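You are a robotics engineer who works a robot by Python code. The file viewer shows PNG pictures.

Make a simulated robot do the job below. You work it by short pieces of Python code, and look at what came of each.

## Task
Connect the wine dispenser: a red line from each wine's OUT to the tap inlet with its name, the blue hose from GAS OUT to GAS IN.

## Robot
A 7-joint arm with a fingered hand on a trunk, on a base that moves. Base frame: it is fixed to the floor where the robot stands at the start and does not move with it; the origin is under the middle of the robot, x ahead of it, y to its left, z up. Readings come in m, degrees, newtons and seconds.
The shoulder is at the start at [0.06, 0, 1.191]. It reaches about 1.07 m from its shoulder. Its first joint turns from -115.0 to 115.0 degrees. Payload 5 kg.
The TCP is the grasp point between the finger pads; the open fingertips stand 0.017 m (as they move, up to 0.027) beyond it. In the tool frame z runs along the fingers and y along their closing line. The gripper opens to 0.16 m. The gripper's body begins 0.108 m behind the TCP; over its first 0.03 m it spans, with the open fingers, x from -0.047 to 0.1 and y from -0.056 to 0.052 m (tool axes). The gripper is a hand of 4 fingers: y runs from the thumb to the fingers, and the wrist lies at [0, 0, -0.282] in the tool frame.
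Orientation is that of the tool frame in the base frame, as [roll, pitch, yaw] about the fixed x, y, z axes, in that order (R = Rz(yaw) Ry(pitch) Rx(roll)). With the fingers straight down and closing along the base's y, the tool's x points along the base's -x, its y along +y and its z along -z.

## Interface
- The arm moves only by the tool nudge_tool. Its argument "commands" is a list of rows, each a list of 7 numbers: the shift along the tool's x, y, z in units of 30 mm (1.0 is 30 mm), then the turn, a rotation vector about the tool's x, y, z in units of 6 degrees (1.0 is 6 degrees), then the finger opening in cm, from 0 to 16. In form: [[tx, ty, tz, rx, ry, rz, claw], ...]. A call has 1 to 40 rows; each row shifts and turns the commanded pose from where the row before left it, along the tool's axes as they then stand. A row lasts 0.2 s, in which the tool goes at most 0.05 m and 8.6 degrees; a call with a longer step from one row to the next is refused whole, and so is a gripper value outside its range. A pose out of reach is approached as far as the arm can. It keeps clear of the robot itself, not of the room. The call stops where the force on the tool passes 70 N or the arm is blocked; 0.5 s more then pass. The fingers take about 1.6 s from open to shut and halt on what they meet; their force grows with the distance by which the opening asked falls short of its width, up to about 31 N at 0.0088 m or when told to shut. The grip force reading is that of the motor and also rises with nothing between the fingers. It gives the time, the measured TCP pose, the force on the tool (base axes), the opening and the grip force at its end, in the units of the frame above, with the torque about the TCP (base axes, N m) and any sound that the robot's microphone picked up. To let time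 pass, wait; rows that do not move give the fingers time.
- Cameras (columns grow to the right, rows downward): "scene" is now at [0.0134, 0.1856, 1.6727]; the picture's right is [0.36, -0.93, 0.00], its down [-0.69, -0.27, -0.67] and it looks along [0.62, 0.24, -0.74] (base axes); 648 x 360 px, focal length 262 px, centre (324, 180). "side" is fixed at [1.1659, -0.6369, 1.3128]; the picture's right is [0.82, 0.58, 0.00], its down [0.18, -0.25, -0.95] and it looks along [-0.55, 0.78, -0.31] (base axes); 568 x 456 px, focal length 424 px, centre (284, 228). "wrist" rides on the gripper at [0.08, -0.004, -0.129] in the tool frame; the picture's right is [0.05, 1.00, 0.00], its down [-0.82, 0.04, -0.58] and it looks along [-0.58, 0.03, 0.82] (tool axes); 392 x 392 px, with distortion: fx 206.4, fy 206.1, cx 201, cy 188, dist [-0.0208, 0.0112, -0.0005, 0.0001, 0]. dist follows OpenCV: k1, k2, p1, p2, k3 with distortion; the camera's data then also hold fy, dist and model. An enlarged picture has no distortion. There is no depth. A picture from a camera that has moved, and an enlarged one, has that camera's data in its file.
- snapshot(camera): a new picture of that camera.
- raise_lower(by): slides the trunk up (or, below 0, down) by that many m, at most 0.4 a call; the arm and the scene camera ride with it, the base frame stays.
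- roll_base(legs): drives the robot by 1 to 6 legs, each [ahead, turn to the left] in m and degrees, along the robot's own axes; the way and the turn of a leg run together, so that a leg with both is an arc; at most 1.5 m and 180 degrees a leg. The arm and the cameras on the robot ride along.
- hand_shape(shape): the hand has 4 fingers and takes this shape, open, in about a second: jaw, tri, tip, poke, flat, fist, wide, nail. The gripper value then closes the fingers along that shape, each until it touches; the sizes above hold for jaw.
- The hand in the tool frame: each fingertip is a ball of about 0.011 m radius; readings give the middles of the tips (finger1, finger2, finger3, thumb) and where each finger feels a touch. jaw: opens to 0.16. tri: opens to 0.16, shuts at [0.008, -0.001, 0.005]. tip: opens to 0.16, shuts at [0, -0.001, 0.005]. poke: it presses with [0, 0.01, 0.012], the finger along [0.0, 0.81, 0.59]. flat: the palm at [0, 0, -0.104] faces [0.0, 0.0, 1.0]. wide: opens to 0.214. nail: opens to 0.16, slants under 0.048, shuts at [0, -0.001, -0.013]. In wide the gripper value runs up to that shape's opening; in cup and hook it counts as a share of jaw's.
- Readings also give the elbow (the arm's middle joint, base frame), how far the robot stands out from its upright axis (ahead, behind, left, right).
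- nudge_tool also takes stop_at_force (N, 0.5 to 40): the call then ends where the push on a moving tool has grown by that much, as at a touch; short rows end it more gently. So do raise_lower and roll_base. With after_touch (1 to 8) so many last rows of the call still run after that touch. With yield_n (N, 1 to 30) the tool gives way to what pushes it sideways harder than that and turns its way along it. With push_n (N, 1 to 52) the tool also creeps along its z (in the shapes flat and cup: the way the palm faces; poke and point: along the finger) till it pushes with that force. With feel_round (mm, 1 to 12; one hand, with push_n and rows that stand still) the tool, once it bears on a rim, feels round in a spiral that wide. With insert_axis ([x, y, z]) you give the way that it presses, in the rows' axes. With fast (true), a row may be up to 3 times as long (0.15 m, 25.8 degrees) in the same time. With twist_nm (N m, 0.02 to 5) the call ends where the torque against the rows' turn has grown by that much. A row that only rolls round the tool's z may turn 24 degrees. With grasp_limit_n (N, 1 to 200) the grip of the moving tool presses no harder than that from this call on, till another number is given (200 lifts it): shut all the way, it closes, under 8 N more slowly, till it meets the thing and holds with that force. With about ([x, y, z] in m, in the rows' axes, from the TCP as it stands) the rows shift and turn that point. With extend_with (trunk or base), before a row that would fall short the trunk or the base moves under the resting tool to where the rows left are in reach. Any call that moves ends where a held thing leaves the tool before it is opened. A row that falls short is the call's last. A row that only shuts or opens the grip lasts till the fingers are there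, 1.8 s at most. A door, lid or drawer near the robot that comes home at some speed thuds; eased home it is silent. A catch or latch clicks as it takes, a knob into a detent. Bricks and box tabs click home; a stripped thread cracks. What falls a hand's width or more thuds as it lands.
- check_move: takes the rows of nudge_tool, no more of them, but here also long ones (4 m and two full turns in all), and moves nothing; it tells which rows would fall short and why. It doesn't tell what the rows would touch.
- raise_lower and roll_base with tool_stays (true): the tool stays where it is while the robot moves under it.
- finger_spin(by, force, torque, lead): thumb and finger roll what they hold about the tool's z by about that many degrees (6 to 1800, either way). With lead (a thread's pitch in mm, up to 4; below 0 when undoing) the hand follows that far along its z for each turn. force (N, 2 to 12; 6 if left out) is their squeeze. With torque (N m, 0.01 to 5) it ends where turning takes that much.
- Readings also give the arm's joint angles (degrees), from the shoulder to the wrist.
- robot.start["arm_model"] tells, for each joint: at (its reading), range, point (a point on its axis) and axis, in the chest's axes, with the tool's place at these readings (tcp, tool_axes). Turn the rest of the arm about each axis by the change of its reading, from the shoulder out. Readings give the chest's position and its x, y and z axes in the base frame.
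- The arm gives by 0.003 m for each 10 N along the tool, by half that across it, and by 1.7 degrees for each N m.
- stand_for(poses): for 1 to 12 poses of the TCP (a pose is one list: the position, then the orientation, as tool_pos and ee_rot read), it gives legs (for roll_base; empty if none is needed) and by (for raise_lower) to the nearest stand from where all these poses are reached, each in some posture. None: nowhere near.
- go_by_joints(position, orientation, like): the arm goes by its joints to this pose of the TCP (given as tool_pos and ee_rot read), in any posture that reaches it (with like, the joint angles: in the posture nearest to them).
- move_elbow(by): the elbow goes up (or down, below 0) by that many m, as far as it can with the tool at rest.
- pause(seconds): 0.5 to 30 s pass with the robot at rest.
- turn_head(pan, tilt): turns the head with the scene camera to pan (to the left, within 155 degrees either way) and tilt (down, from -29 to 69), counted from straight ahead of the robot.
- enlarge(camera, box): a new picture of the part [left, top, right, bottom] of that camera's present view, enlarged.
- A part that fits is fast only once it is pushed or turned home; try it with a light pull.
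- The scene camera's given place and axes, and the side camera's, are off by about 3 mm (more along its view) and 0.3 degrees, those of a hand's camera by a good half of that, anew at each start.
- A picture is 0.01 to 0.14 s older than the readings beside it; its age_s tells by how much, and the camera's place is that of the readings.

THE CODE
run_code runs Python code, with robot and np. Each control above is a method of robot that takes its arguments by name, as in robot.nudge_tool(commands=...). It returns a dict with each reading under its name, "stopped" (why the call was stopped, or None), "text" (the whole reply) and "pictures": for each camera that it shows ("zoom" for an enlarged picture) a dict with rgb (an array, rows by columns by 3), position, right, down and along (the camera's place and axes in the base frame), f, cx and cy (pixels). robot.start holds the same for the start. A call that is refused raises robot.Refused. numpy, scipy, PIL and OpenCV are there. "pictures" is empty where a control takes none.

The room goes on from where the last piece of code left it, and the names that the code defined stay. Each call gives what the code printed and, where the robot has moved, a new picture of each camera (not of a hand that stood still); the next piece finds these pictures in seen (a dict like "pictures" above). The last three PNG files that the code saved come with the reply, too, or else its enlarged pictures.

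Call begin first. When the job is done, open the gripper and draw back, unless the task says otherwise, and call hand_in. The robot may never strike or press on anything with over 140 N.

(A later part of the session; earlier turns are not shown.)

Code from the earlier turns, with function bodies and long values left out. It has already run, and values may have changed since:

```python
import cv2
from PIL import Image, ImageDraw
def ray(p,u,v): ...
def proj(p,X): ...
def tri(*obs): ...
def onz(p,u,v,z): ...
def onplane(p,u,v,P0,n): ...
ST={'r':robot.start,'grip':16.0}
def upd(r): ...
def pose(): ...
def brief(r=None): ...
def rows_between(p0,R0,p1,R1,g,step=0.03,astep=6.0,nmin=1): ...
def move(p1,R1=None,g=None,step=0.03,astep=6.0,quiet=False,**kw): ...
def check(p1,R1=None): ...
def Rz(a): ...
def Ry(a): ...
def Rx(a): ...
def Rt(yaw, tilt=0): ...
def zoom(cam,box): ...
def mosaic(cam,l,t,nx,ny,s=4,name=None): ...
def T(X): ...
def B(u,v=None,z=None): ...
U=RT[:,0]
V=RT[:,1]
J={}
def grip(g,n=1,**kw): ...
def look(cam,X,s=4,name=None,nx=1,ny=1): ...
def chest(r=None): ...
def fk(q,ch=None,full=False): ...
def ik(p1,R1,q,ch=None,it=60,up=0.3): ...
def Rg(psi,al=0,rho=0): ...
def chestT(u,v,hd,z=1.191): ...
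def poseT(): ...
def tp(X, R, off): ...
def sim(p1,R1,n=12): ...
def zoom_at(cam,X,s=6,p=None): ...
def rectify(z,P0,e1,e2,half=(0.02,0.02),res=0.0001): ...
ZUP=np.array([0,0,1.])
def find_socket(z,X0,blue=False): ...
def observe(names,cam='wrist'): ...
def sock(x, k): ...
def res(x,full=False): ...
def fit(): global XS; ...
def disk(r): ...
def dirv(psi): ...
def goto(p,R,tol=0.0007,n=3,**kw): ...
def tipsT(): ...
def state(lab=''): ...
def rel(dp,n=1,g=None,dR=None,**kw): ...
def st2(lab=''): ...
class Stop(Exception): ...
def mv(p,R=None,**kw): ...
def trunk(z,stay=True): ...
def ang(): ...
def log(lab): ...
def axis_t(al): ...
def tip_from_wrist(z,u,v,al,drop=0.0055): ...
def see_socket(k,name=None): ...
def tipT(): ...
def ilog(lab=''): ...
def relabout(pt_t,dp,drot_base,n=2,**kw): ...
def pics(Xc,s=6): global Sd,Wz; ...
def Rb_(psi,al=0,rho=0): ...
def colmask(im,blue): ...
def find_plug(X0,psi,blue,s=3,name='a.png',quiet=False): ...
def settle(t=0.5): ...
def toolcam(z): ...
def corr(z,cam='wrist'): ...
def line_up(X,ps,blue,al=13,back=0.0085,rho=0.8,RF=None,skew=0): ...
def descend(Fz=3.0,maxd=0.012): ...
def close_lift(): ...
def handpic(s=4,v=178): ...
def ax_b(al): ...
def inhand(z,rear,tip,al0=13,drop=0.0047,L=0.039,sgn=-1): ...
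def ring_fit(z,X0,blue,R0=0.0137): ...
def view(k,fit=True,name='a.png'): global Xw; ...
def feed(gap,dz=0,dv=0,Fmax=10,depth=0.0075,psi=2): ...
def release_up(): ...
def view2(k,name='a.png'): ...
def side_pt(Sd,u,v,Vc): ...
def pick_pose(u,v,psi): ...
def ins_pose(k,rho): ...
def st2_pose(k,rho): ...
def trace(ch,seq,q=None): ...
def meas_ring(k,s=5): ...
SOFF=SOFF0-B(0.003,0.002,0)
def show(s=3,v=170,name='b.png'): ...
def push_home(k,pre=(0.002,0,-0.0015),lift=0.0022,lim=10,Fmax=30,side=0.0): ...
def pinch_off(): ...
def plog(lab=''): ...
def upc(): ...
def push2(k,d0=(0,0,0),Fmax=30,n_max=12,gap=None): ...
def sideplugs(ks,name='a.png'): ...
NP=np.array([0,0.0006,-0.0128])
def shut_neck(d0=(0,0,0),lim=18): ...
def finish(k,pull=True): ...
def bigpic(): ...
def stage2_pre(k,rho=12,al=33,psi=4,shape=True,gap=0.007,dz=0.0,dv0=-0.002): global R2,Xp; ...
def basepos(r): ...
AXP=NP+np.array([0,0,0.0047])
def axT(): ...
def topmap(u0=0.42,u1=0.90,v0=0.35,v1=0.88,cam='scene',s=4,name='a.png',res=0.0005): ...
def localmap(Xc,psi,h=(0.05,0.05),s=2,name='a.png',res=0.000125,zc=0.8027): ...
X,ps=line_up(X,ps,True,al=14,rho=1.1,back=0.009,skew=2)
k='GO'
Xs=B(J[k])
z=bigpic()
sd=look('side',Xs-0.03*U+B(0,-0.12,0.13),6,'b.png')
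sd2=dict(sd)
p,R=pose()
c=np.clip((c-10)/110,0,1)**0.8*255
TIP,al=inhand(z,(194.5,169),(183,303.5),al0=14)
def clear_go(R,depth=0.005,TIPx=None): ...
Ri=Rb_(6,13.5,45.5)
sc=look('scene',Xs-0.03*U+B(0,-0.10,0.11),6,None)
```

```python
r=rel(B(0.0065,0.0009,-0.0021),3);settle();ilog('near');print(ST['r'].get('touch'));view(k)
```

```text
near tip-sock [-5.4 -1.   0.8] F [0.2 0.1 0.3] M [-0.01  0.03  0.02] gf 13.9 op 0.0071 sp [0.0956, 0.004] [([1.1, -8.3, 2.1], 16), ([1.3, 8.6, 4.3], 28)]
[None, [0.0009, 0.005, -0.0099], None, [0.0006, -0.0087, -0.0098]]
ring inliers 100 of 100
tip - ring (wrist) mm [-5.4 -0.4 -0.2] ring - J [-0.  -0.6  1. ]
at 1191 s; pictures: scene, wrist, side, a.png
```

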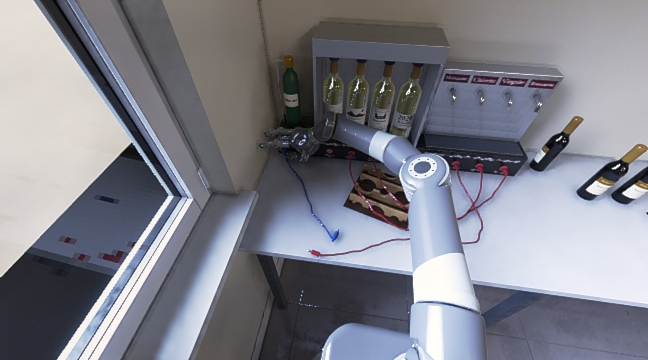

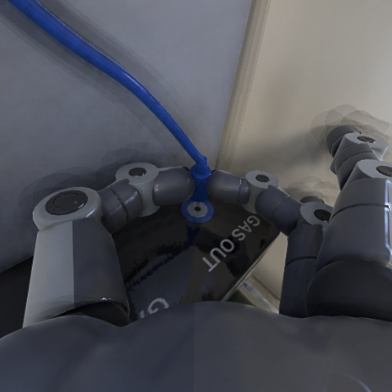

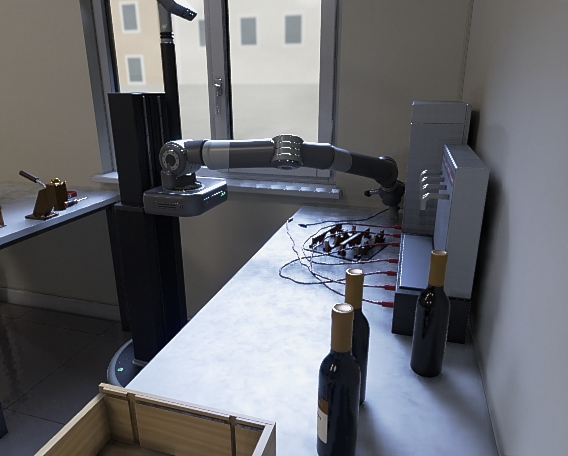

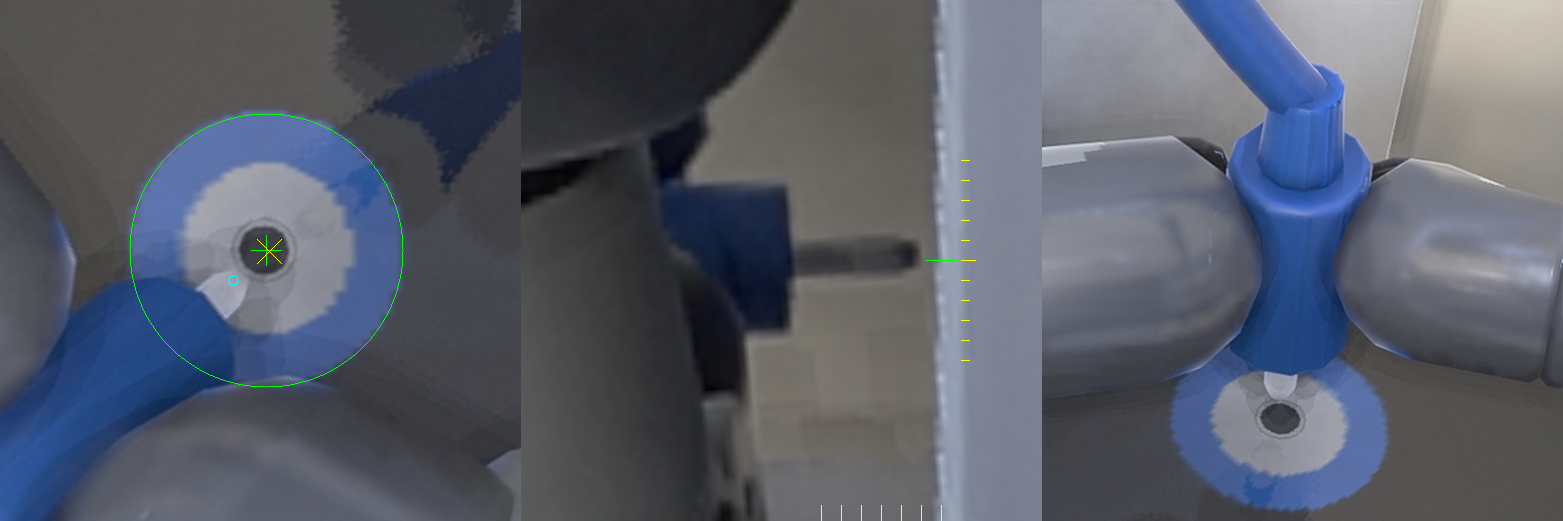

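```python
r=rel(B(0.0026,0.0006,0.0002),1);settle();ilog('near');print(ST['r'].get('touch'));view(k)
z=handpic(6,205);Image.fromarray(np.clip((z['rgb']/255.)**0.6*255,0,255).astype('u1')).resize((784,784),Image.BICUBIC).save('b.png')
```

```text
near tip-sock [-2.8  0.6 -0.9] F [-0.  -0.  -0.1] M [ 0.03  0.03 -0.02] gf 14.1 op 0.0071 sp [0.0956, 0.004] [([1.6, -8.6, 2.3], 18), ([-0.9, 9.0, 3.7], 23)]
[None, [0.0014, 0.0047, -0.0097], None, [-0.0016, -0.0083, -0.0104]]
ring inliers 101 of 101
tip - ring (wrist) mm [-2.8  0.9 -0.4] ring - J [ 0.  -0.3 -0.5]
at 1192 s; pictures: scene, wrist, side, a.png, b.png
```

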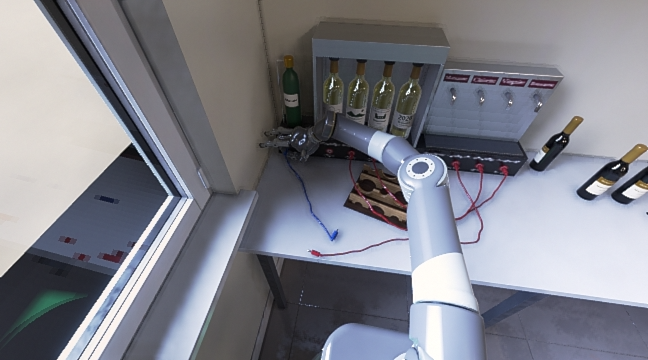

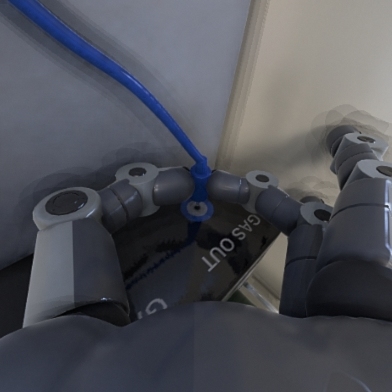

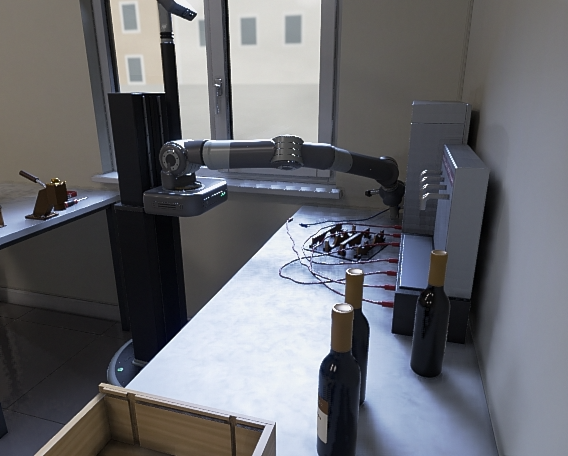

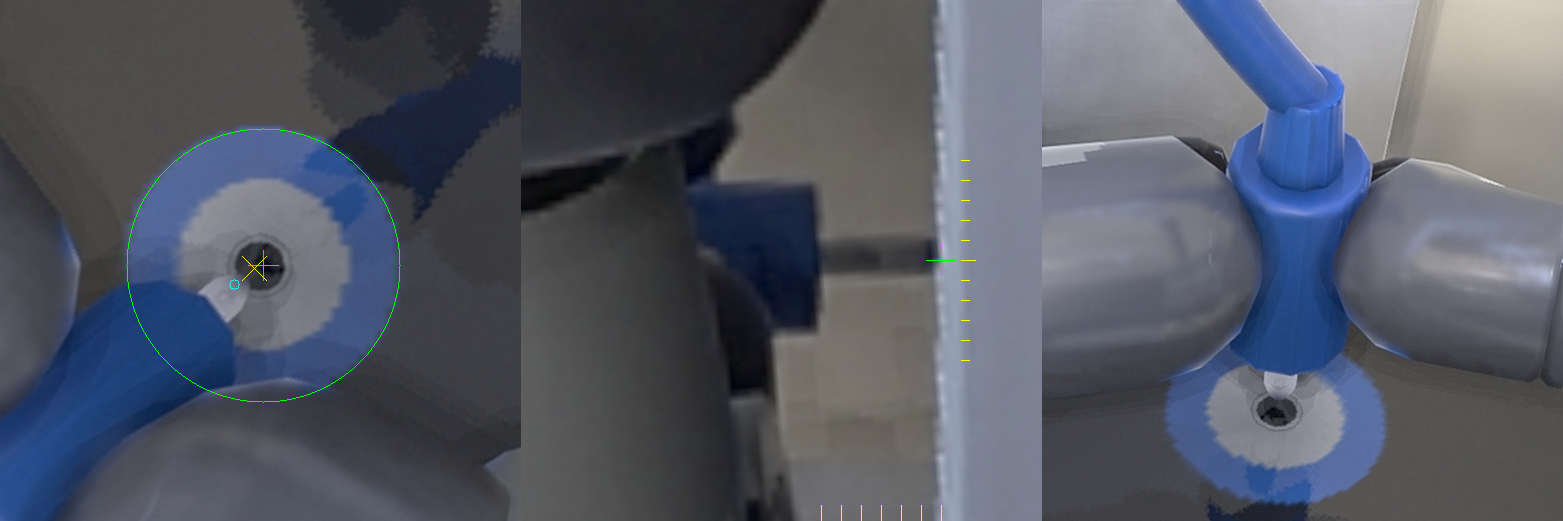

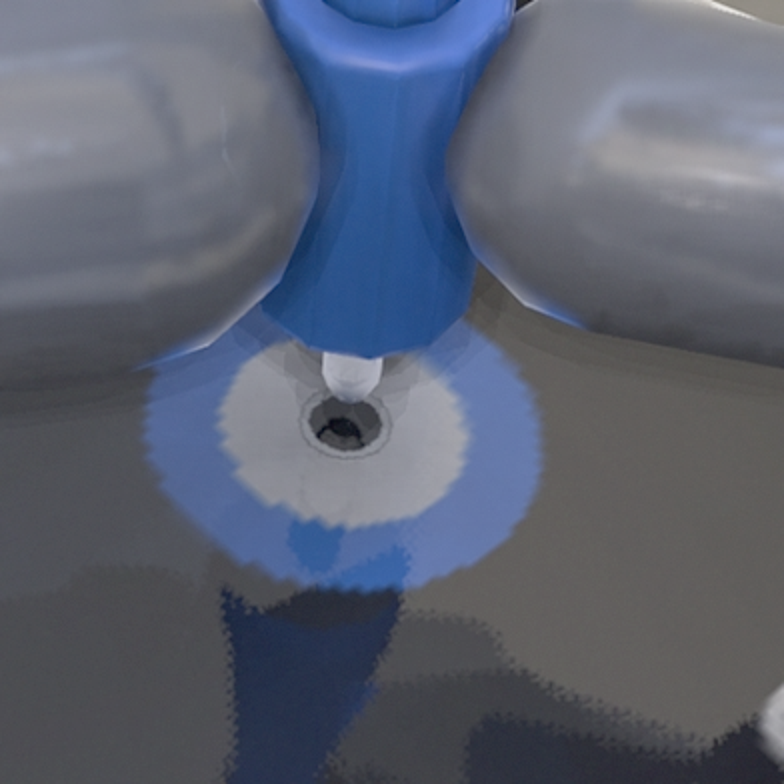

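```python
feed(0.002,dz=0.0007,dv=-0.0003,psi=2,depth=0.0065,Fmax=9);print(ST['r'].get('touch'));view(k)
```

```text
0 depth 2.0 F [-0.3  0.5  0.1] M [-0.01  0.    0.02] gf 14.3 0.0067 [([0.8, -7.2, 1.7], 15), ([1.0, 9.1, 4.3], 26)] 
1 depth 4.2 F [-1.2  0.1 -1.6] M [-0.01  0.   -0.04] gf 14.6 0.0067 [([0.7, -7.7, 2.2], 17), ([-1.6, 9.5, 6.5], 35)] 
2 depth 4.3 F [-1.9 -2.1 -1.7] M [0.02 0.03 0.  ] gf 26.7 0.006 [([1.5, -7.1, 2.5], 22), ([-1.0, 9.4, 5.3], 30)] 
3 depth 5.9 F [-4.2 -1.7 -1.7] M [ 0.01  0.05 -0.07] gf 31.1 0.0056 [([-2.0, -8.2, 6.0], 38), ([-2.4, 9.4, 7.5], 40)] 
4 depth 6.4 F [-4.7 -1.  -2.4] M [ 0.03  0.09 -0.03] gf 31.0 0.0056 [([-1.9, -8.8, 5.7], 34), ([-2.1, 9.5, 7.8], 40)] 
5 depth 7.3 F [-4.6 -1.7 -2.5] M [ 0.03  0.09 -0.09] gf 31.0 0.0056 [([-1.7, -8.3, 5.2], 33), ([-3.0, 9.7, 7.8], 41)] 
[None, [-0.0019, 0.005, -0.0068], None, [-0.0037, -0.0076, -0.0063]]
ring inliers 66 of 92
tip - ring (wrist) mm [6.4 0.8 0.6] ring - J [ 0.  -0.4  1.1]
at 1196 s; pictures: scene, wrist, side, a.png
```

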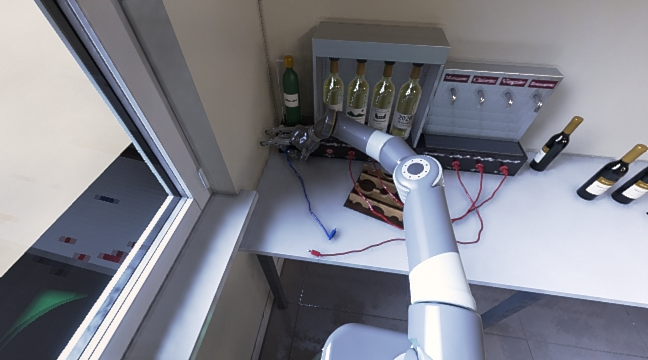

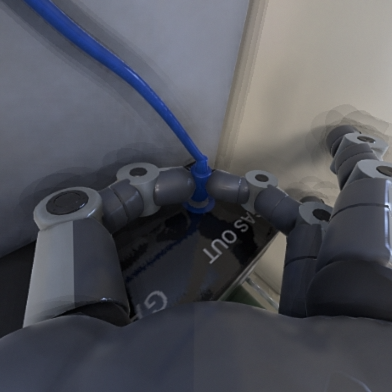

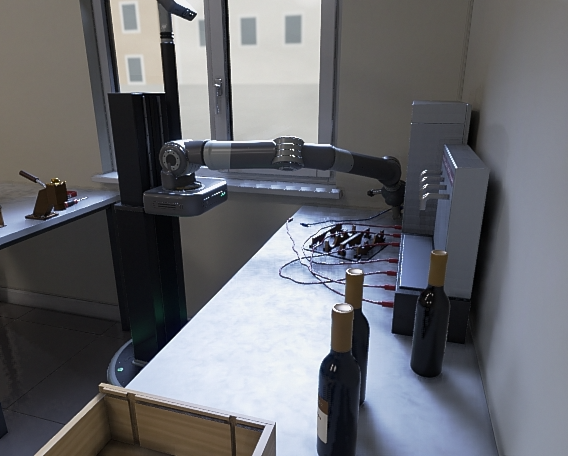

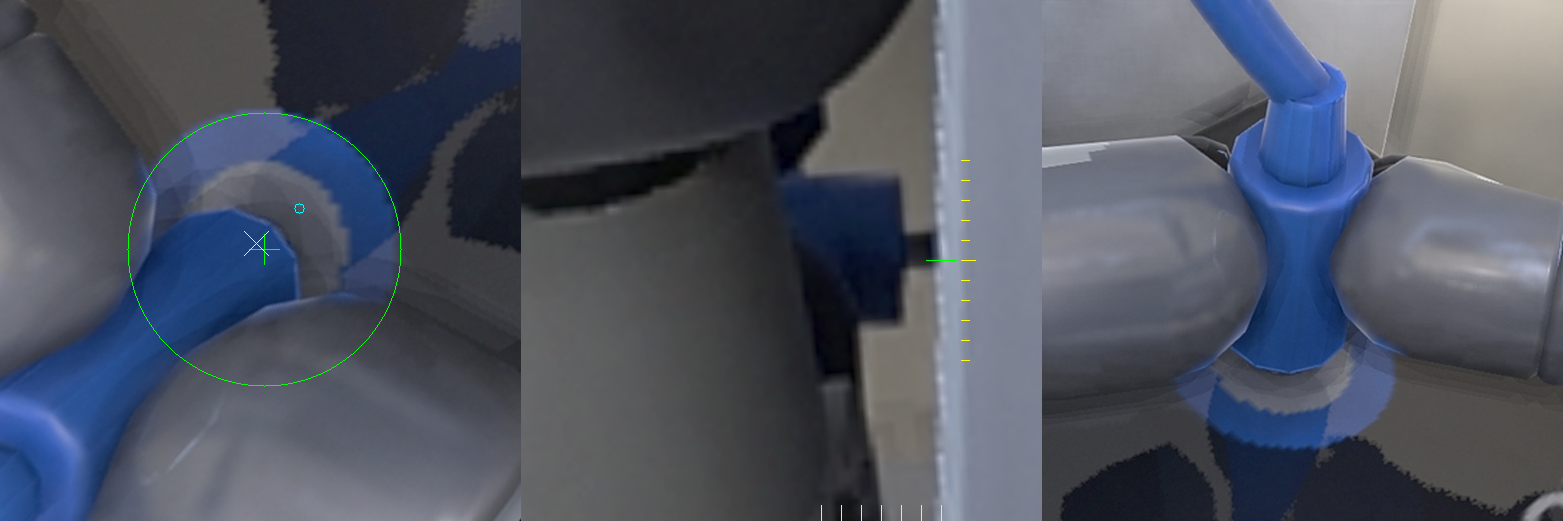

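```python
u0=tipT()[0]
for i in range(10):
    F=T(ST['r']['ft_force']);lat=np.clip(F[1:]*0.00012,-0.0004,0.0004)
    r=rel(B(0.0016,lat[0],lat[1]),1);ilog(i);F=T(r['ft_force']);M=T(r['wrist_torque']);t=r.get('touch') or [None]*4
    adv=tipT()[0]-u0
    if np.hypot(M[1],M[2])>0.45 or -F[0]>21 or t[0] or t[2] or not t[1] or adv>0.009:print('end',adv,t);break
view(k)
```

```text
0 tip-sock [6.6 0.3 1.7] F [-8.7 -2.1 -2. ] M [ 0.02  0.08 -0.1 ] gf 31.0 op 0.0056 sp [0.0956, 0.004] [([-1.4, -7.7, 5.0], 34), ([-3.7, 9.2, 8.2], 44)]
1 tip-sock [9.4 1.6 1. ] F [-9.1 -1.8 -2.3] M [-0.03 -0.01 -0.09] gf 31.0 op 0.0056 sp [0.0956, 0.004] [([-2.3, -8.2, 4.9], 33), ([-4.8, 9.0, 7.9], 46)]
2 tip-sock [ 8.9  0.2 -0.3] F [-11.1  -3.1  -1.4] M [ 0.02 -0.01 -0.14] gf 31.1 op 0.0056 sp [0.0956, 0.004] [([-1.6, -8.0, 5.4], 35), ([-3.0, 9.5, 8.2], 43)]
3 tip-sock [ 9.5  0.3 -0.4] F [-13.5  -1.9  -0.5] M [-0.01 -0.02 -0.14] gf 30.8 op 0.0056 sp [0.0956, 0.004] [([-2.2, -7.2, 5.3], 39), ([-4.5, 9.4, 9.9], 49)]
4 tip-sock [11.4  0.4 -1.1] F [-11.8  -1.5   0.4] M [-0.   -0.07 -0.22] gf 31.2 op 0.0056 sp [0.0956, 0.004] [([-1.9, -7.3, 5.2], 37), ([-2.9, 8.7, 9.6], 49)]
5 tip-sock [14.   2.3 -0.9] F [-13.5  -1.5  -1.7] M [-0.02 -0.27 -0.55] gf 31.2 op 0.0056 sp [0.0956, 0.004] [([-1.3, -7.4, 5.1], 35), ([-3.7, 9.0, 8.9], 47)]
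end 0.007553109490103682 [None, [-0.0015, 0.0059, -0.0069], None, [-0.0038, -0.0082, -0.006]]
ring inliers 48 of 60
tip - ring (wrist) mm [14.   2.  -0.9] ring - J [-0.   0.3  0. ]
at 1199 s; pictures: scene, wrist, side, a.png
```

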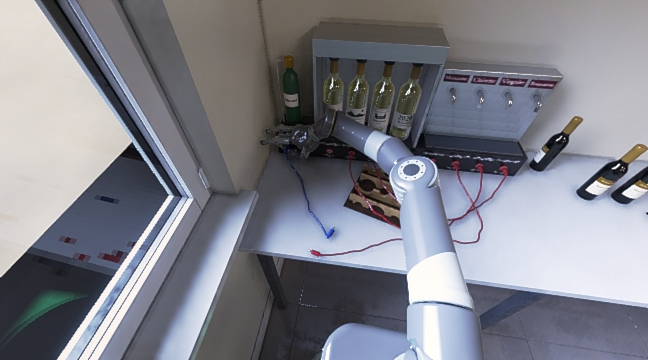

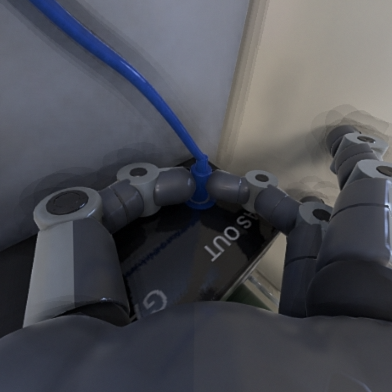

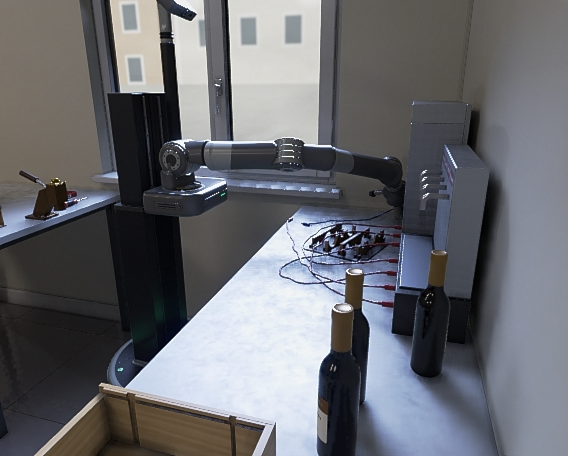

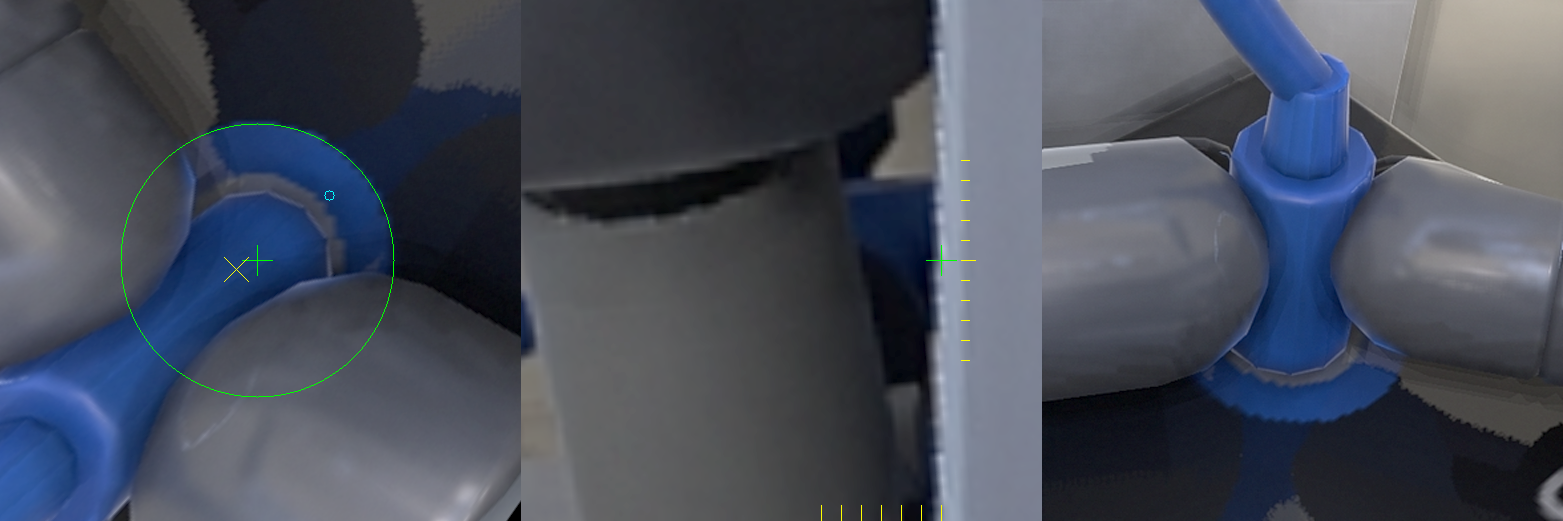

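```python
r=relabout(AXP,B(0,0,0),[0,0,-2.0],1);ilog('yawed');print(r.get('touch'))
for i in range(4):
    F=T(ST['r']['ft_force']);M=T(ST['r']['wrist_torque'])
    if -F[0]>19 or np.hypot(M[1],M[2])>0.6:break
    r=rel(0.0013*U,1);ilog(i);print(r.get('touch'))
view(k)
```

```text
yawed tip-sock [14.1  1.5 -0.7] F [-11.5   2.2  -1. ] M [0.02 0.03 0.01] gf 30.7 op 0.005 sp [0.0956, 0.004] [([-2.2, -7.5, 4.7], 35), ([-3.5, 8.8, 7.2], 42)]
[None, [-0.0024, 0.0058, -0.0073], None, [-0.0035, -0.0082, -0.0071]]
0 tip-sock [14.2  1.7 -0.9] F [-11.8   2.2  -0.8] M [ 0.02 -0.03 -0.05] gf 30.9 op 0.0051 sp [0.0956, 0.004] [([-1.7, -7.4, 5.2], 36), ([-2.8, 9.3, 7.5], 41)]
[None, [-0.0019, 0.0059, -0.0068], None, [-0.0026, -0.0077, -0.0072]]
1 tip-sock [14.3  1.8 -1. ] F [-15.7   0.3  -1.2] M [-0.03 -0.02 -0.11] gf 31.0 op 0.0051 sp [0.0956, 0.004] [([-2.2, -7.8, 5.1], 35), ([-5.0, 9.4, 7.1], 43)]
[None, [-0.0024, 0.0055, -0.0069], None, [-0.0048, -0.0076, -0.0076]]
2 tip-sock [14.5  1.8 -1.1] F [-19.7   0.1  -1.2] M [-0.02 -0.09 -0.16] gf 31.1 op 0.0051 sp [0.0956, 0.004] [([-1.5, -7.5, 5.6], 38), ([-3.8, 9.6, 8.6], 44)]
[None, [-0.0017, 0.0058, -0.0064], None, [-0.0036, -0.0074, -0.0061]]
ring inliers 50 of 59
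tip - ring (wrist) mm [14.5  1.6 -1.1] ring - J [0.  0.2 0. ]
at 1201 s; pictures: scene, wrist, side, a.png
```

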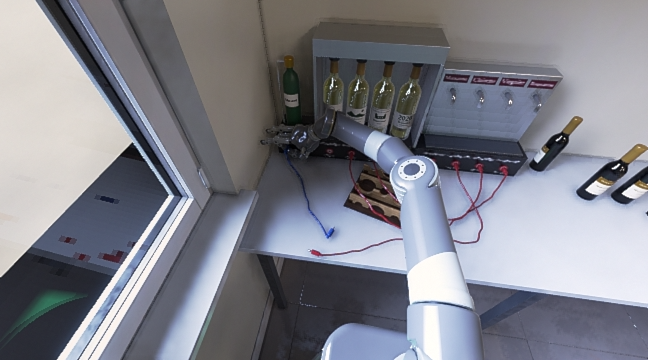

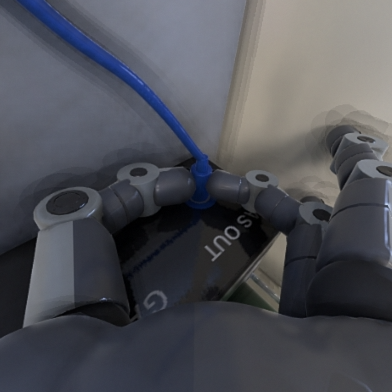

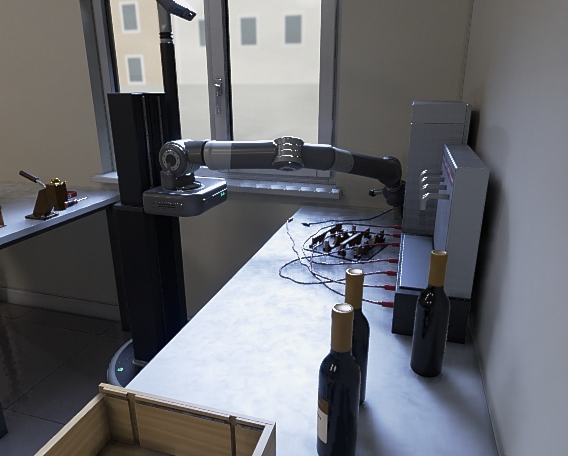

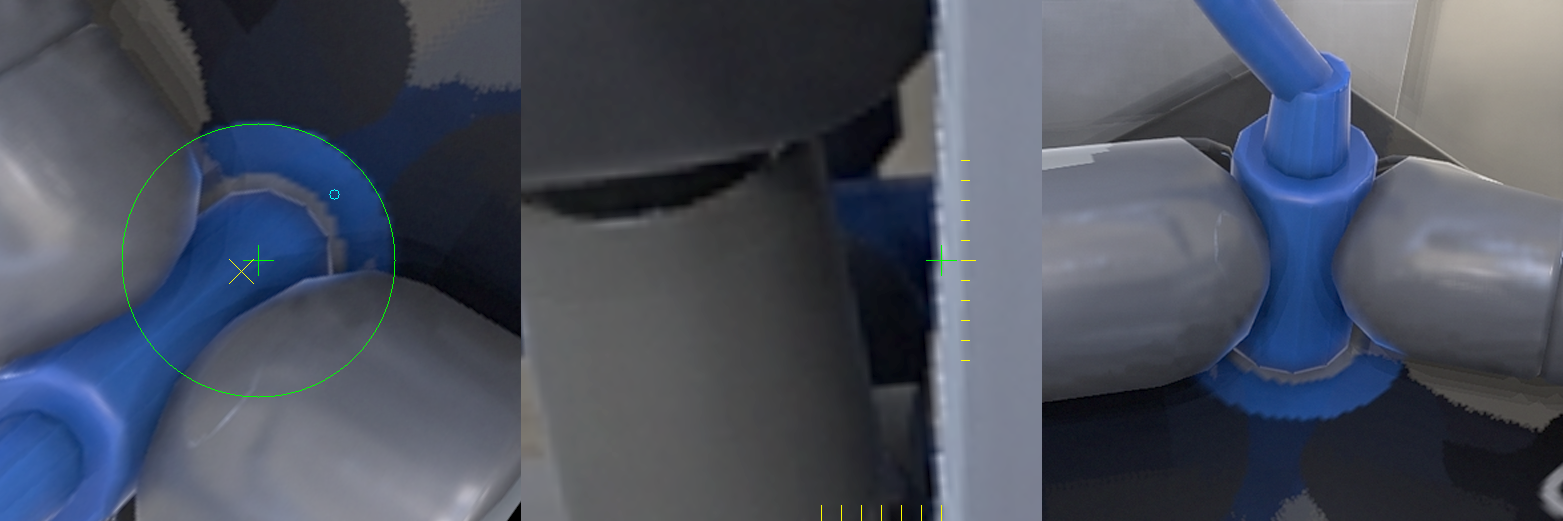

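```python
r=rel(-0.005*U,2);ilog('eased')
for i in range(6):
    if T(ST['r']['ft_force'])[0]>3:break
    r=rel(-0.001*U,1);ilog('pull')
r=rel(0.0012*U,1)
r=grip(1.3);ilog('open');print(r.get('touch'),r['fingertips'])
r=rel(-0.012*U-0.001*V,3);ilog('back');print(r.get('touch'))
r=rel(-0.022*U-0.003*V+[0,0,0.003],4,stop_at_force=6);ilog('back2');print(r.get('touch'))
p,R=pose();r=rel(-0.03*R[:,2],4,g=2.0,stop_at_force=6);ilog('away');print(r.get('touch'))
r=rel(B(-0.03,-0.04,0.04),4);settle();sideplugs(['RO','MO','GO'],'b.png')
```

```text
eased tip-sock [14.4  1.7 -0.7] F [-8.1  3.7 -0.5] M [-0.02  0.01 -0.03] gf 31.0 op 0.0049 sp [0.0956, 0.004] [([-2.3, -7.6, 4.5], 34), ([-4.5, 8.0, 7.6], 48)]
pull tip-sock [14.3  1.5 -0.6] F [-4.4  4.7  0.3] M [-0.02  0.01 -0.05] gf 30.9 op 0.005 sp [0.0956, 0.004] [([-1.7, -7.1, 5.1], 37), ([-3.9, 7.9, 7.7], 48)]
pull tip-sock [14.2  1.5 -0.6] F [-1.7  4.6  0.7] M [ 0.01  0.05 -0.01] gf 31.1 op 0.0049 sp [0.0956, 0.004] [([-1.7, -7.0, 4.6], 35), ([-3.8, 8.0, 8.2], 48)]
pull tip-sock [14.1  1.5  1.1] F [ 0.1  5.5 -0.6] M [-0.01  0.06  0.08] gf 30.7 op 0.0047 sp [0.0956, 0.004] [([-2.0, -7.4, 5.2], 37), ([-2.8, 8.6, 8.1], 45)]
pull tip-sock [14.1  1.5  1.1] F [-0.5  4.1  0. ] M [-0.02  0.06  0.06] gf 30.7 op 0.0047 sp [0.0956, 0.004] [([-1.0, -7.2, 5.2], 36), ([-3.9, 8.1, 8.1], 48)]
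pull tip-sock [13.9  1.2  1. ] F [4.6 6.  0.4] M [-0.07  0.04  0.04] gf 31.0 op 0.0046 sp [0.0956, 0.004] [([-1.3, -7.2, 4.2], 31), ([-3.5, 8.7, 7.5], 44)]
open tip-sock [13.9 -1.6  1. ] F [-0.6  2.   0.4] M [-0.17 -0.07 -0.07] gf 0.0 op 0.0139 sp [0.1008, 0.0004] ('no touch', None)
None [[0.0304, 0.1008, 0.0004], [-0.0005, 0.0174, -0.0114], [-0.0297, 0.1011, 0.0012], [0.0004, -0.0199, -0.0143]]
back tip-sock [ 1.7 -4.4  1.5] F [ 0.2 -0.4 -0.9] M [0.11 0.04 0.07] gf 0.0 op 0.0138 sp [0.1295, -0.0178] ('no touch', [[0.0348, 0.1399, -0.0141], None, None, None])
[[0.0348, 0.1399, -0.0141], None, None, None]
back2 tip-sock [-20.2  -6.9   4.1] F [-0.2  0.1 -0.2] M [ 0.03 -0.02  0.  ] gf 0.0 op 0.0133 sp [0.1208, -0.0113] ('no touch', None)
None
away tip-sock [-26.2 -27.1  23.3] F [ 0.5 -0.6 -0.3] M [-0.03 -0.01 -0.01] gf 0.1 op 0.0206 sp [0.1172, -0.0077] ('no touch', None)
None
at 1211 s; pictures: scene, wrist, side, b.png
```

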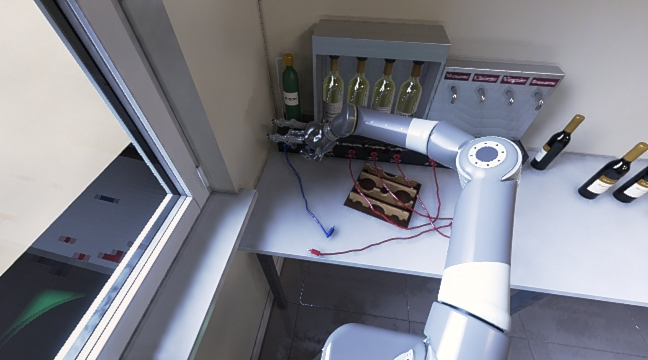

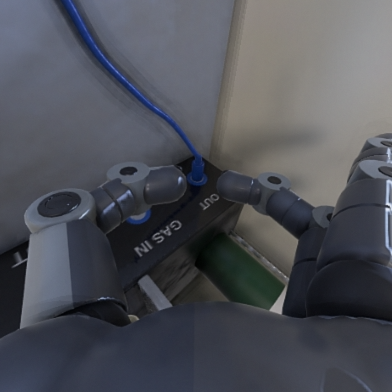

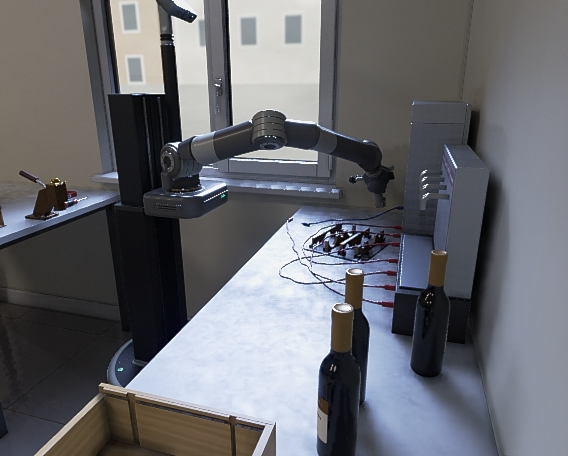

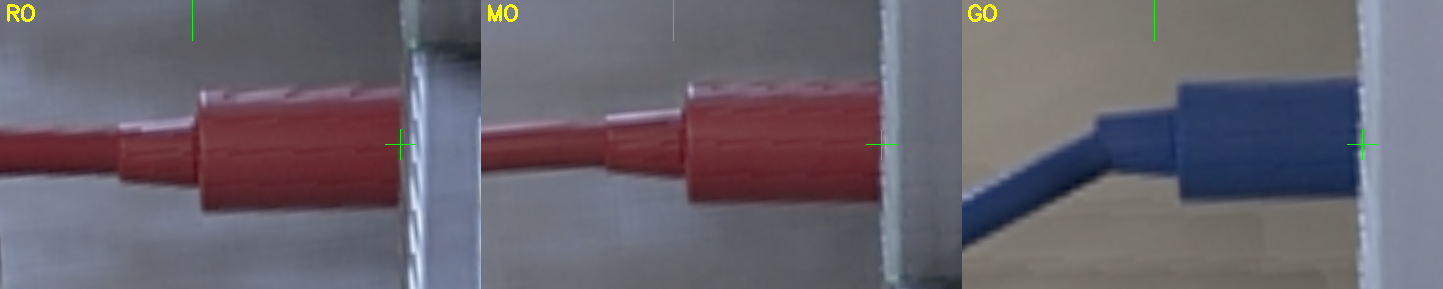

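```python
R=Rb_(0,8,10);p1=tp(B(0.70,0.60,1.0),R,NP);sim(p1,R);mv(p1,R,step=0.02,g=2.5)
R=Rb_(0,3,0);p1=tp(B(0.72,0.45,1.08),R,NP);sim(p1,R);mv(p1,R);brief()
z=topmap(0.42,0.90,0.40,0.86,'scene',4,'a.png')
```

```text
sim [ 16.  38.  57.  91. -50.  67. -63.] 0.0 0.0
sim [ 23.  33.  54.  80. -56.  92. -89.] 0.0 0.0
{'stopped': None, 'tool_pos': [0.5389, 0.6587, 1.0679], 'ee_rot': [-179.9, 2.7, -161.5], 'ft_force': [0.0, -0.7, -0.3], 'wrist_torque': [0.03, 0.01, -0.03], 'opening': 0.025, 'gripper_force': 0.0, 'joint angles': [23.0, 33.6, 53.4, 79.6, -55.9, 92.7, -88.9], 'elbow': [0.2463, 0.3799, 1.3867]}
at 1215 s; pictures: scene, wrist, side, a.png
```

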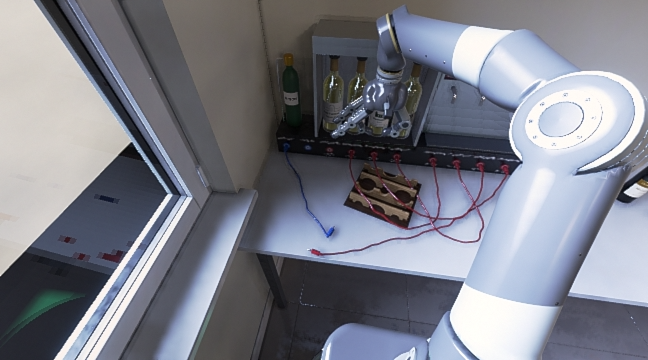

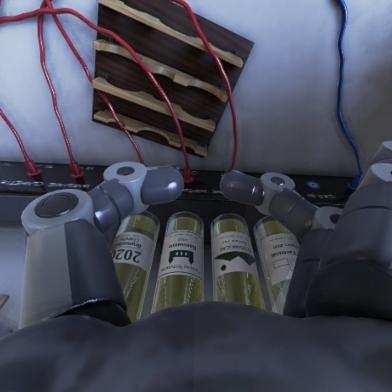

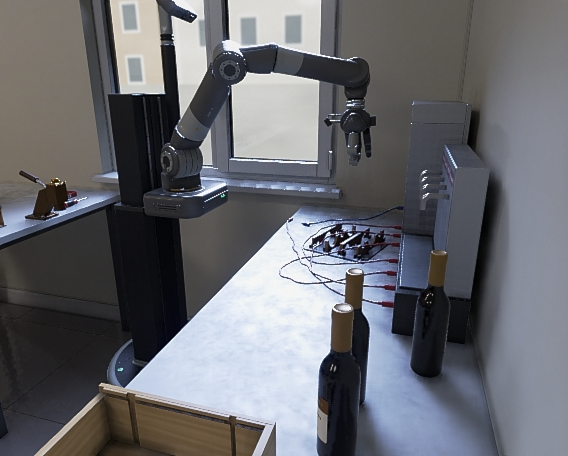

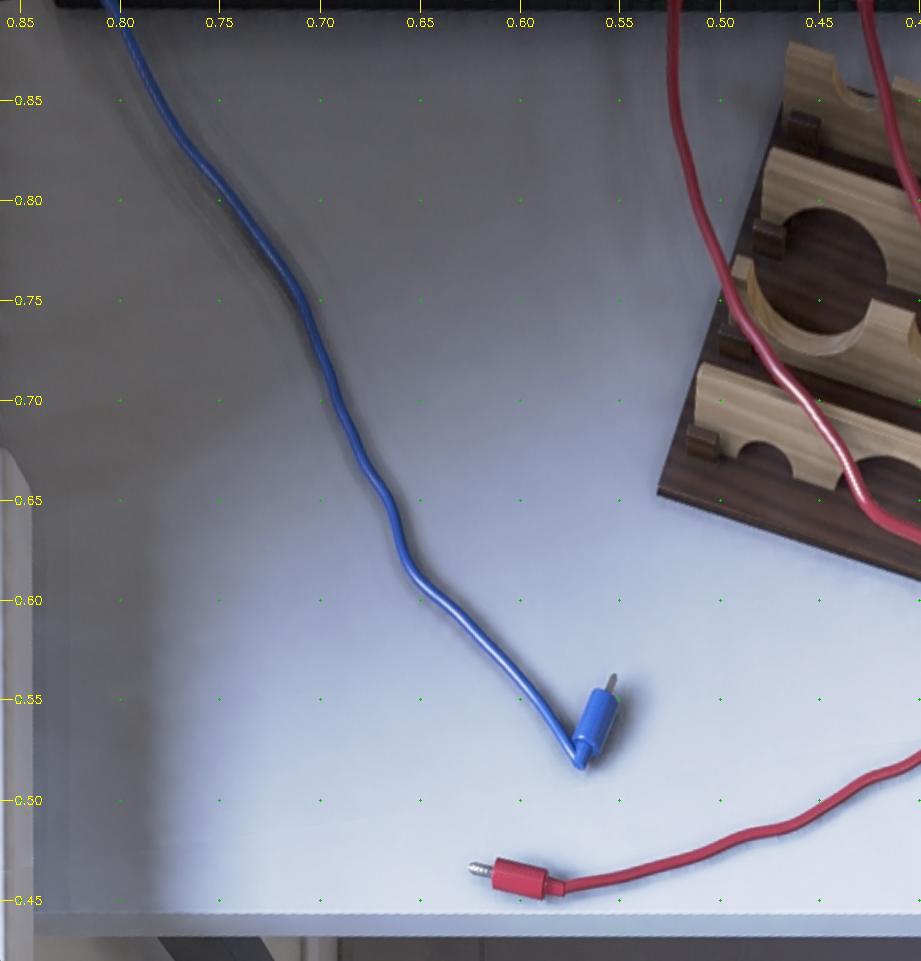

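```python
R=Rb_(-25,10,2);p1=tp(B(0.535,0.56,0.93),R,NP);sim(p1,R);mv(p1,R)
mv(tp(B(0.535,0.56,0.862),R,NP),R);settle();brief()
X,ps=find_plug(B(0.54,0.558,0.8072),-20,True)
z=localmap(X,ps,(0.06,0.06),2,'b.png',0.00015,0.805)
```

```text
sim [ 16.  19.  55. 123. -48.  51. -18.] 0.0 0.0
{'stopped': None, 'tool_pos': [0.3272, 0.7012, 0.8494], 'ee_rot': [178.0, 9.8, 173.5], 'ft_force': [-0.6, 0.0, -0.4], 'wrist_torque': [0.0, 0.01, 0.0], 'opening': 0.025, 'gripper_force': 0.0, 'joint angles': [7.4, 26.3, 46.4, 125.8, -57.3, 43.3, -5.4], 'elbow': [0.1944, 0.4313, 1.4079]}
plug [0.5294 0.5592 0.8072] psi -28.6 w 17.9 len 37.0
Traceback (most recent call last):
  File "code188", line 3, in <module>
    X,ps=find_plug(B(0.54,0.558,0.8072),-20,True)
         ~~~~~~~~~^^^^^^^^^^^^^^^^^^^^^^^^^^^^^^^
  File "code63", line 30, in find_plug
    if not(12.5<wid<16.5 and 24<ln<42):Image.fromarray(im).save('a.png');raise Stop('odd plug size')
                                                                         ^^^^^^^^^^^^^^^^^^^^^^^^^^^
Stop: odd plug size
at 1219 s; pictures: scene, wrist, side, a.png
```

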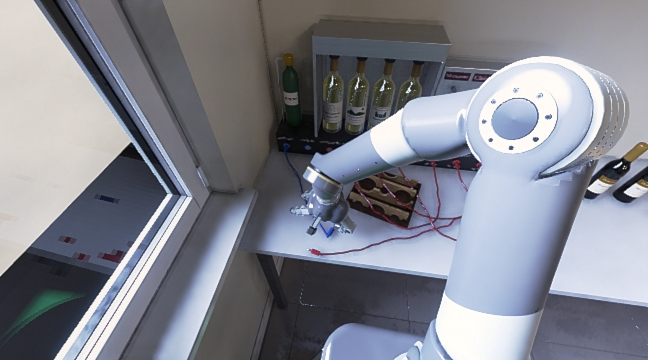

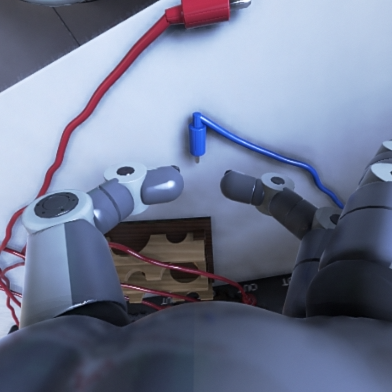

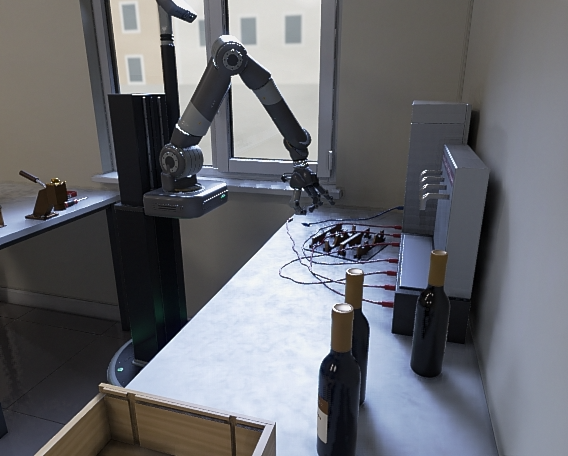

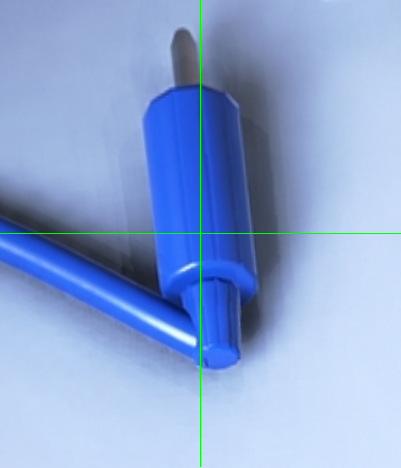

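```python
def from_px(X0,psi,joint,tip,rs=0.00015,c=(200,233)):
    a=dirv(psi);rt=np.cross(a,ZUP);f=lambda q:np.array(X0)+(q[0]-c[0])*rs*rt-(q[1]-c[1])*rs*a
    A,Bt=f(joint),f(tip);d=T(Bt-A);ps=np.degrees(np.arctan2(d[1],d[0]));print('joint',np.round(T(A),4),'psi',round(ps,1),'len',round(np.linalg.norm(d)*1000,1))
    return A,ps
JB,ps=from_px(B(0.5294,0.5592,0.8072),-28.6,(220,355),(183,28))
def cage(ps,z,rad=0.031):
    R=Rb_(ps,1,2.5);G=JB+rad*dirv(ps);return tp([G[0],G[1],z],R,NP),R
p1,R=cage(ps,0.84);sim(p1,R);sim(*cage(ps-48,0.82));mv(p1,R,step=0.01,g=2.2)
p1,R=cage(ps,0.8165);mv(p1,R,step=0.004,stop_at_force=3);state('caged');z=show(2,160,'b.png')
for d in (12,24,36,48):
    p1,R=cage(ps-d,0.8162);mv(p1,R,step=0.003,astep=4,stop_at_force=5)
state('swung');z=show(2,160,'a.png')
```

```text
joint [0.5119 0.5653 0.8072] psi -22.1 len 49.4
sim [ 14.  34.  49. 121. -52.  46. -20.] 0.0 0.0
sim [  6.  30.  39. 126. -47.  39.  29.] 0.0 0.0
caged F [-0.5, -0.2, 0.4] op 0.0214 gf 0.1 z [22.6 15.3 22.9 16.3] tips [-0.0004, 0.0228, -0.0112] [-0.0002, -0.0236, -0.0142] touch None
swung F [-0.1, 0.2, 0.2] op 0.0214 gf 0.0 z [23.1 15.1 22.8 16. ] tips [-0.0004, 0.0228, -0.0112] [-0.0002, -0.0236, -0.0142] touch None
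at 1227 s; pictures: scene, wrist, side, b.png, a.png
```

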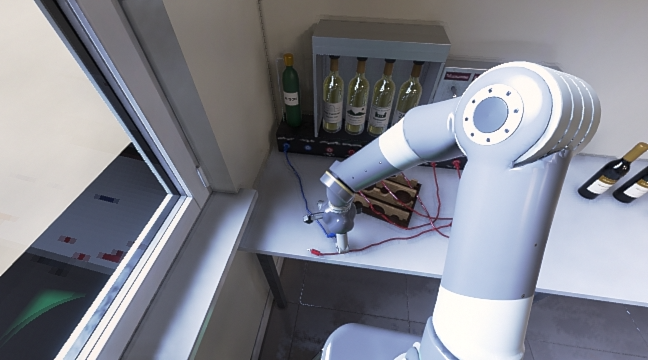

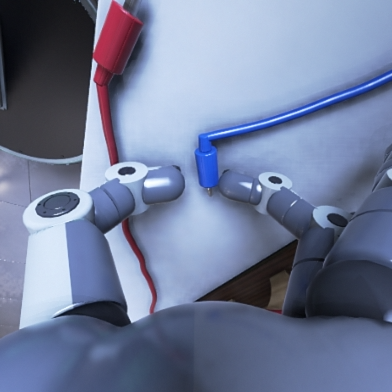

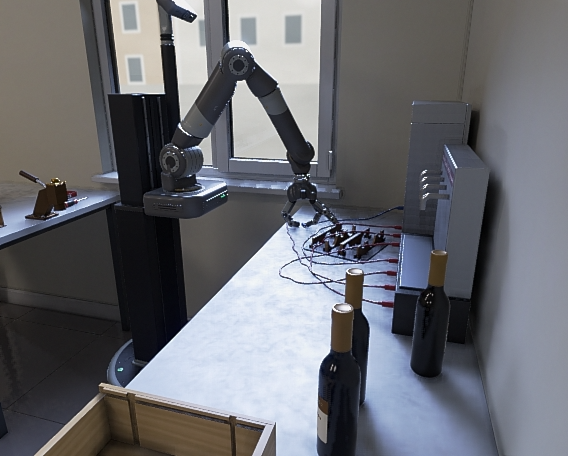

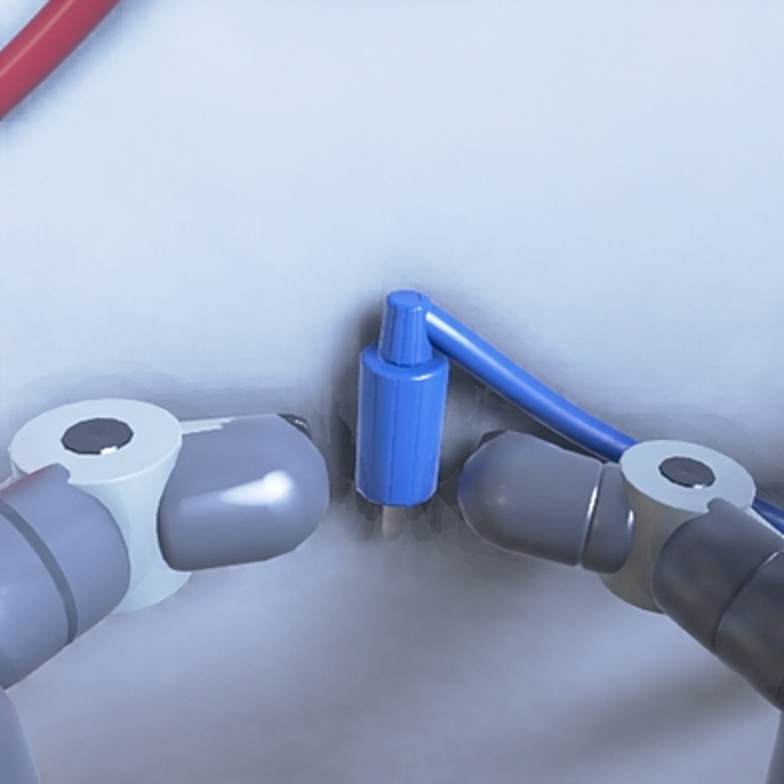

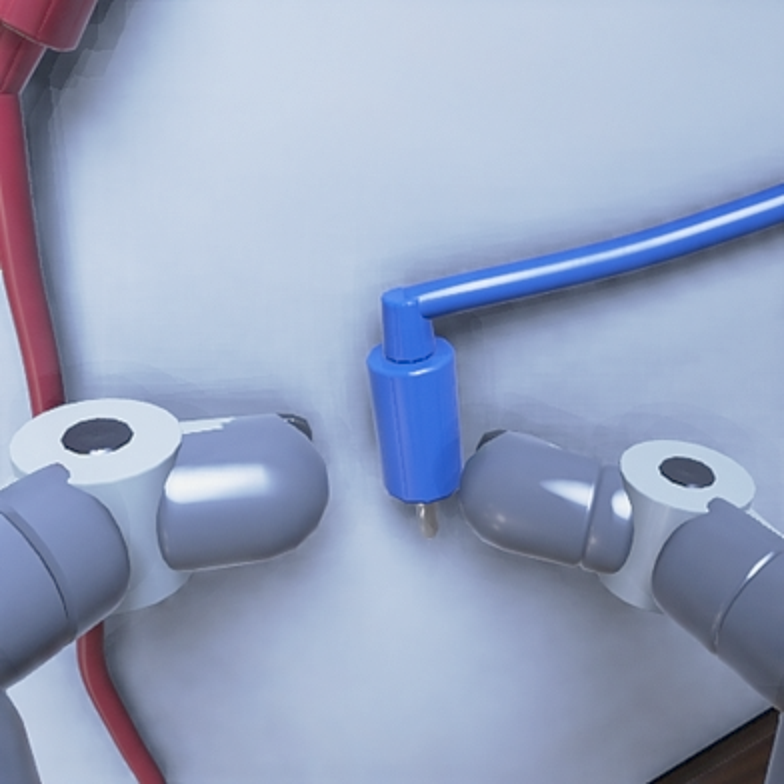

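```python
p1,R=cage(ps-56,0.8162);mv(p1,R,step=0.003,astep=4,stop_at_force=5)
r=rel(0.003*dirv(ps-56+90),1);r=rel([0,0,0.025],3,g=2.5)
psg=ps-50;Xg=JB+0.023*dirv(psg)
R=Rb_(psg,14,1.1);mv(tp(Xg-0.009*dirv(psg)+[0,0,0.04],R,NP),R,step=0.01);settle();brief()
def rectpic(X0,psi,name='a.png',s=3):
    z=corr(zoom_at('wrist',X0,s));a=dirv(psi);rt=np.cross(a,ZUP);im,_=rectify(z,X0,rt,-a,(0.03,0.035),0.00015)
    im=im.copy();cv2.line(im,(200,0),(200,466),(0,255,0),1);cv2.line(im,(0,233),(400,233),(0,255,0),1);Image.fromarray(im).save(name)
rectpic(Xg,psg,'b.png')
try:X,ps2=find_plug(Xg,psg,True)
except Stop as e:print(e)
```

```text
{'stopped': None, 'tool_pos': [0.3118, 0.6856, 0.8354], 'ee_rot': [179.1, 14.3, 126.4], 'ft_force': [-0.4, -0.2, 0.2], 'wrist_torque': [0.0, 0.0, 0.0], 'opening': 0.0237, 'gripper_force': 0.0, 'joint angles': [-9.8, 28.0, 32.3, 121.5, -55.0, 54.2, 37.2], 'elbow': [0.1867, 0.4868, 1.4012]}
plug [0.5182 0.5524 0.8072] psi -80.0 w 15.1 len 55.4
odd plug size
at 1231 s; pictures: scene, wrist, side, b.png, a.png
```

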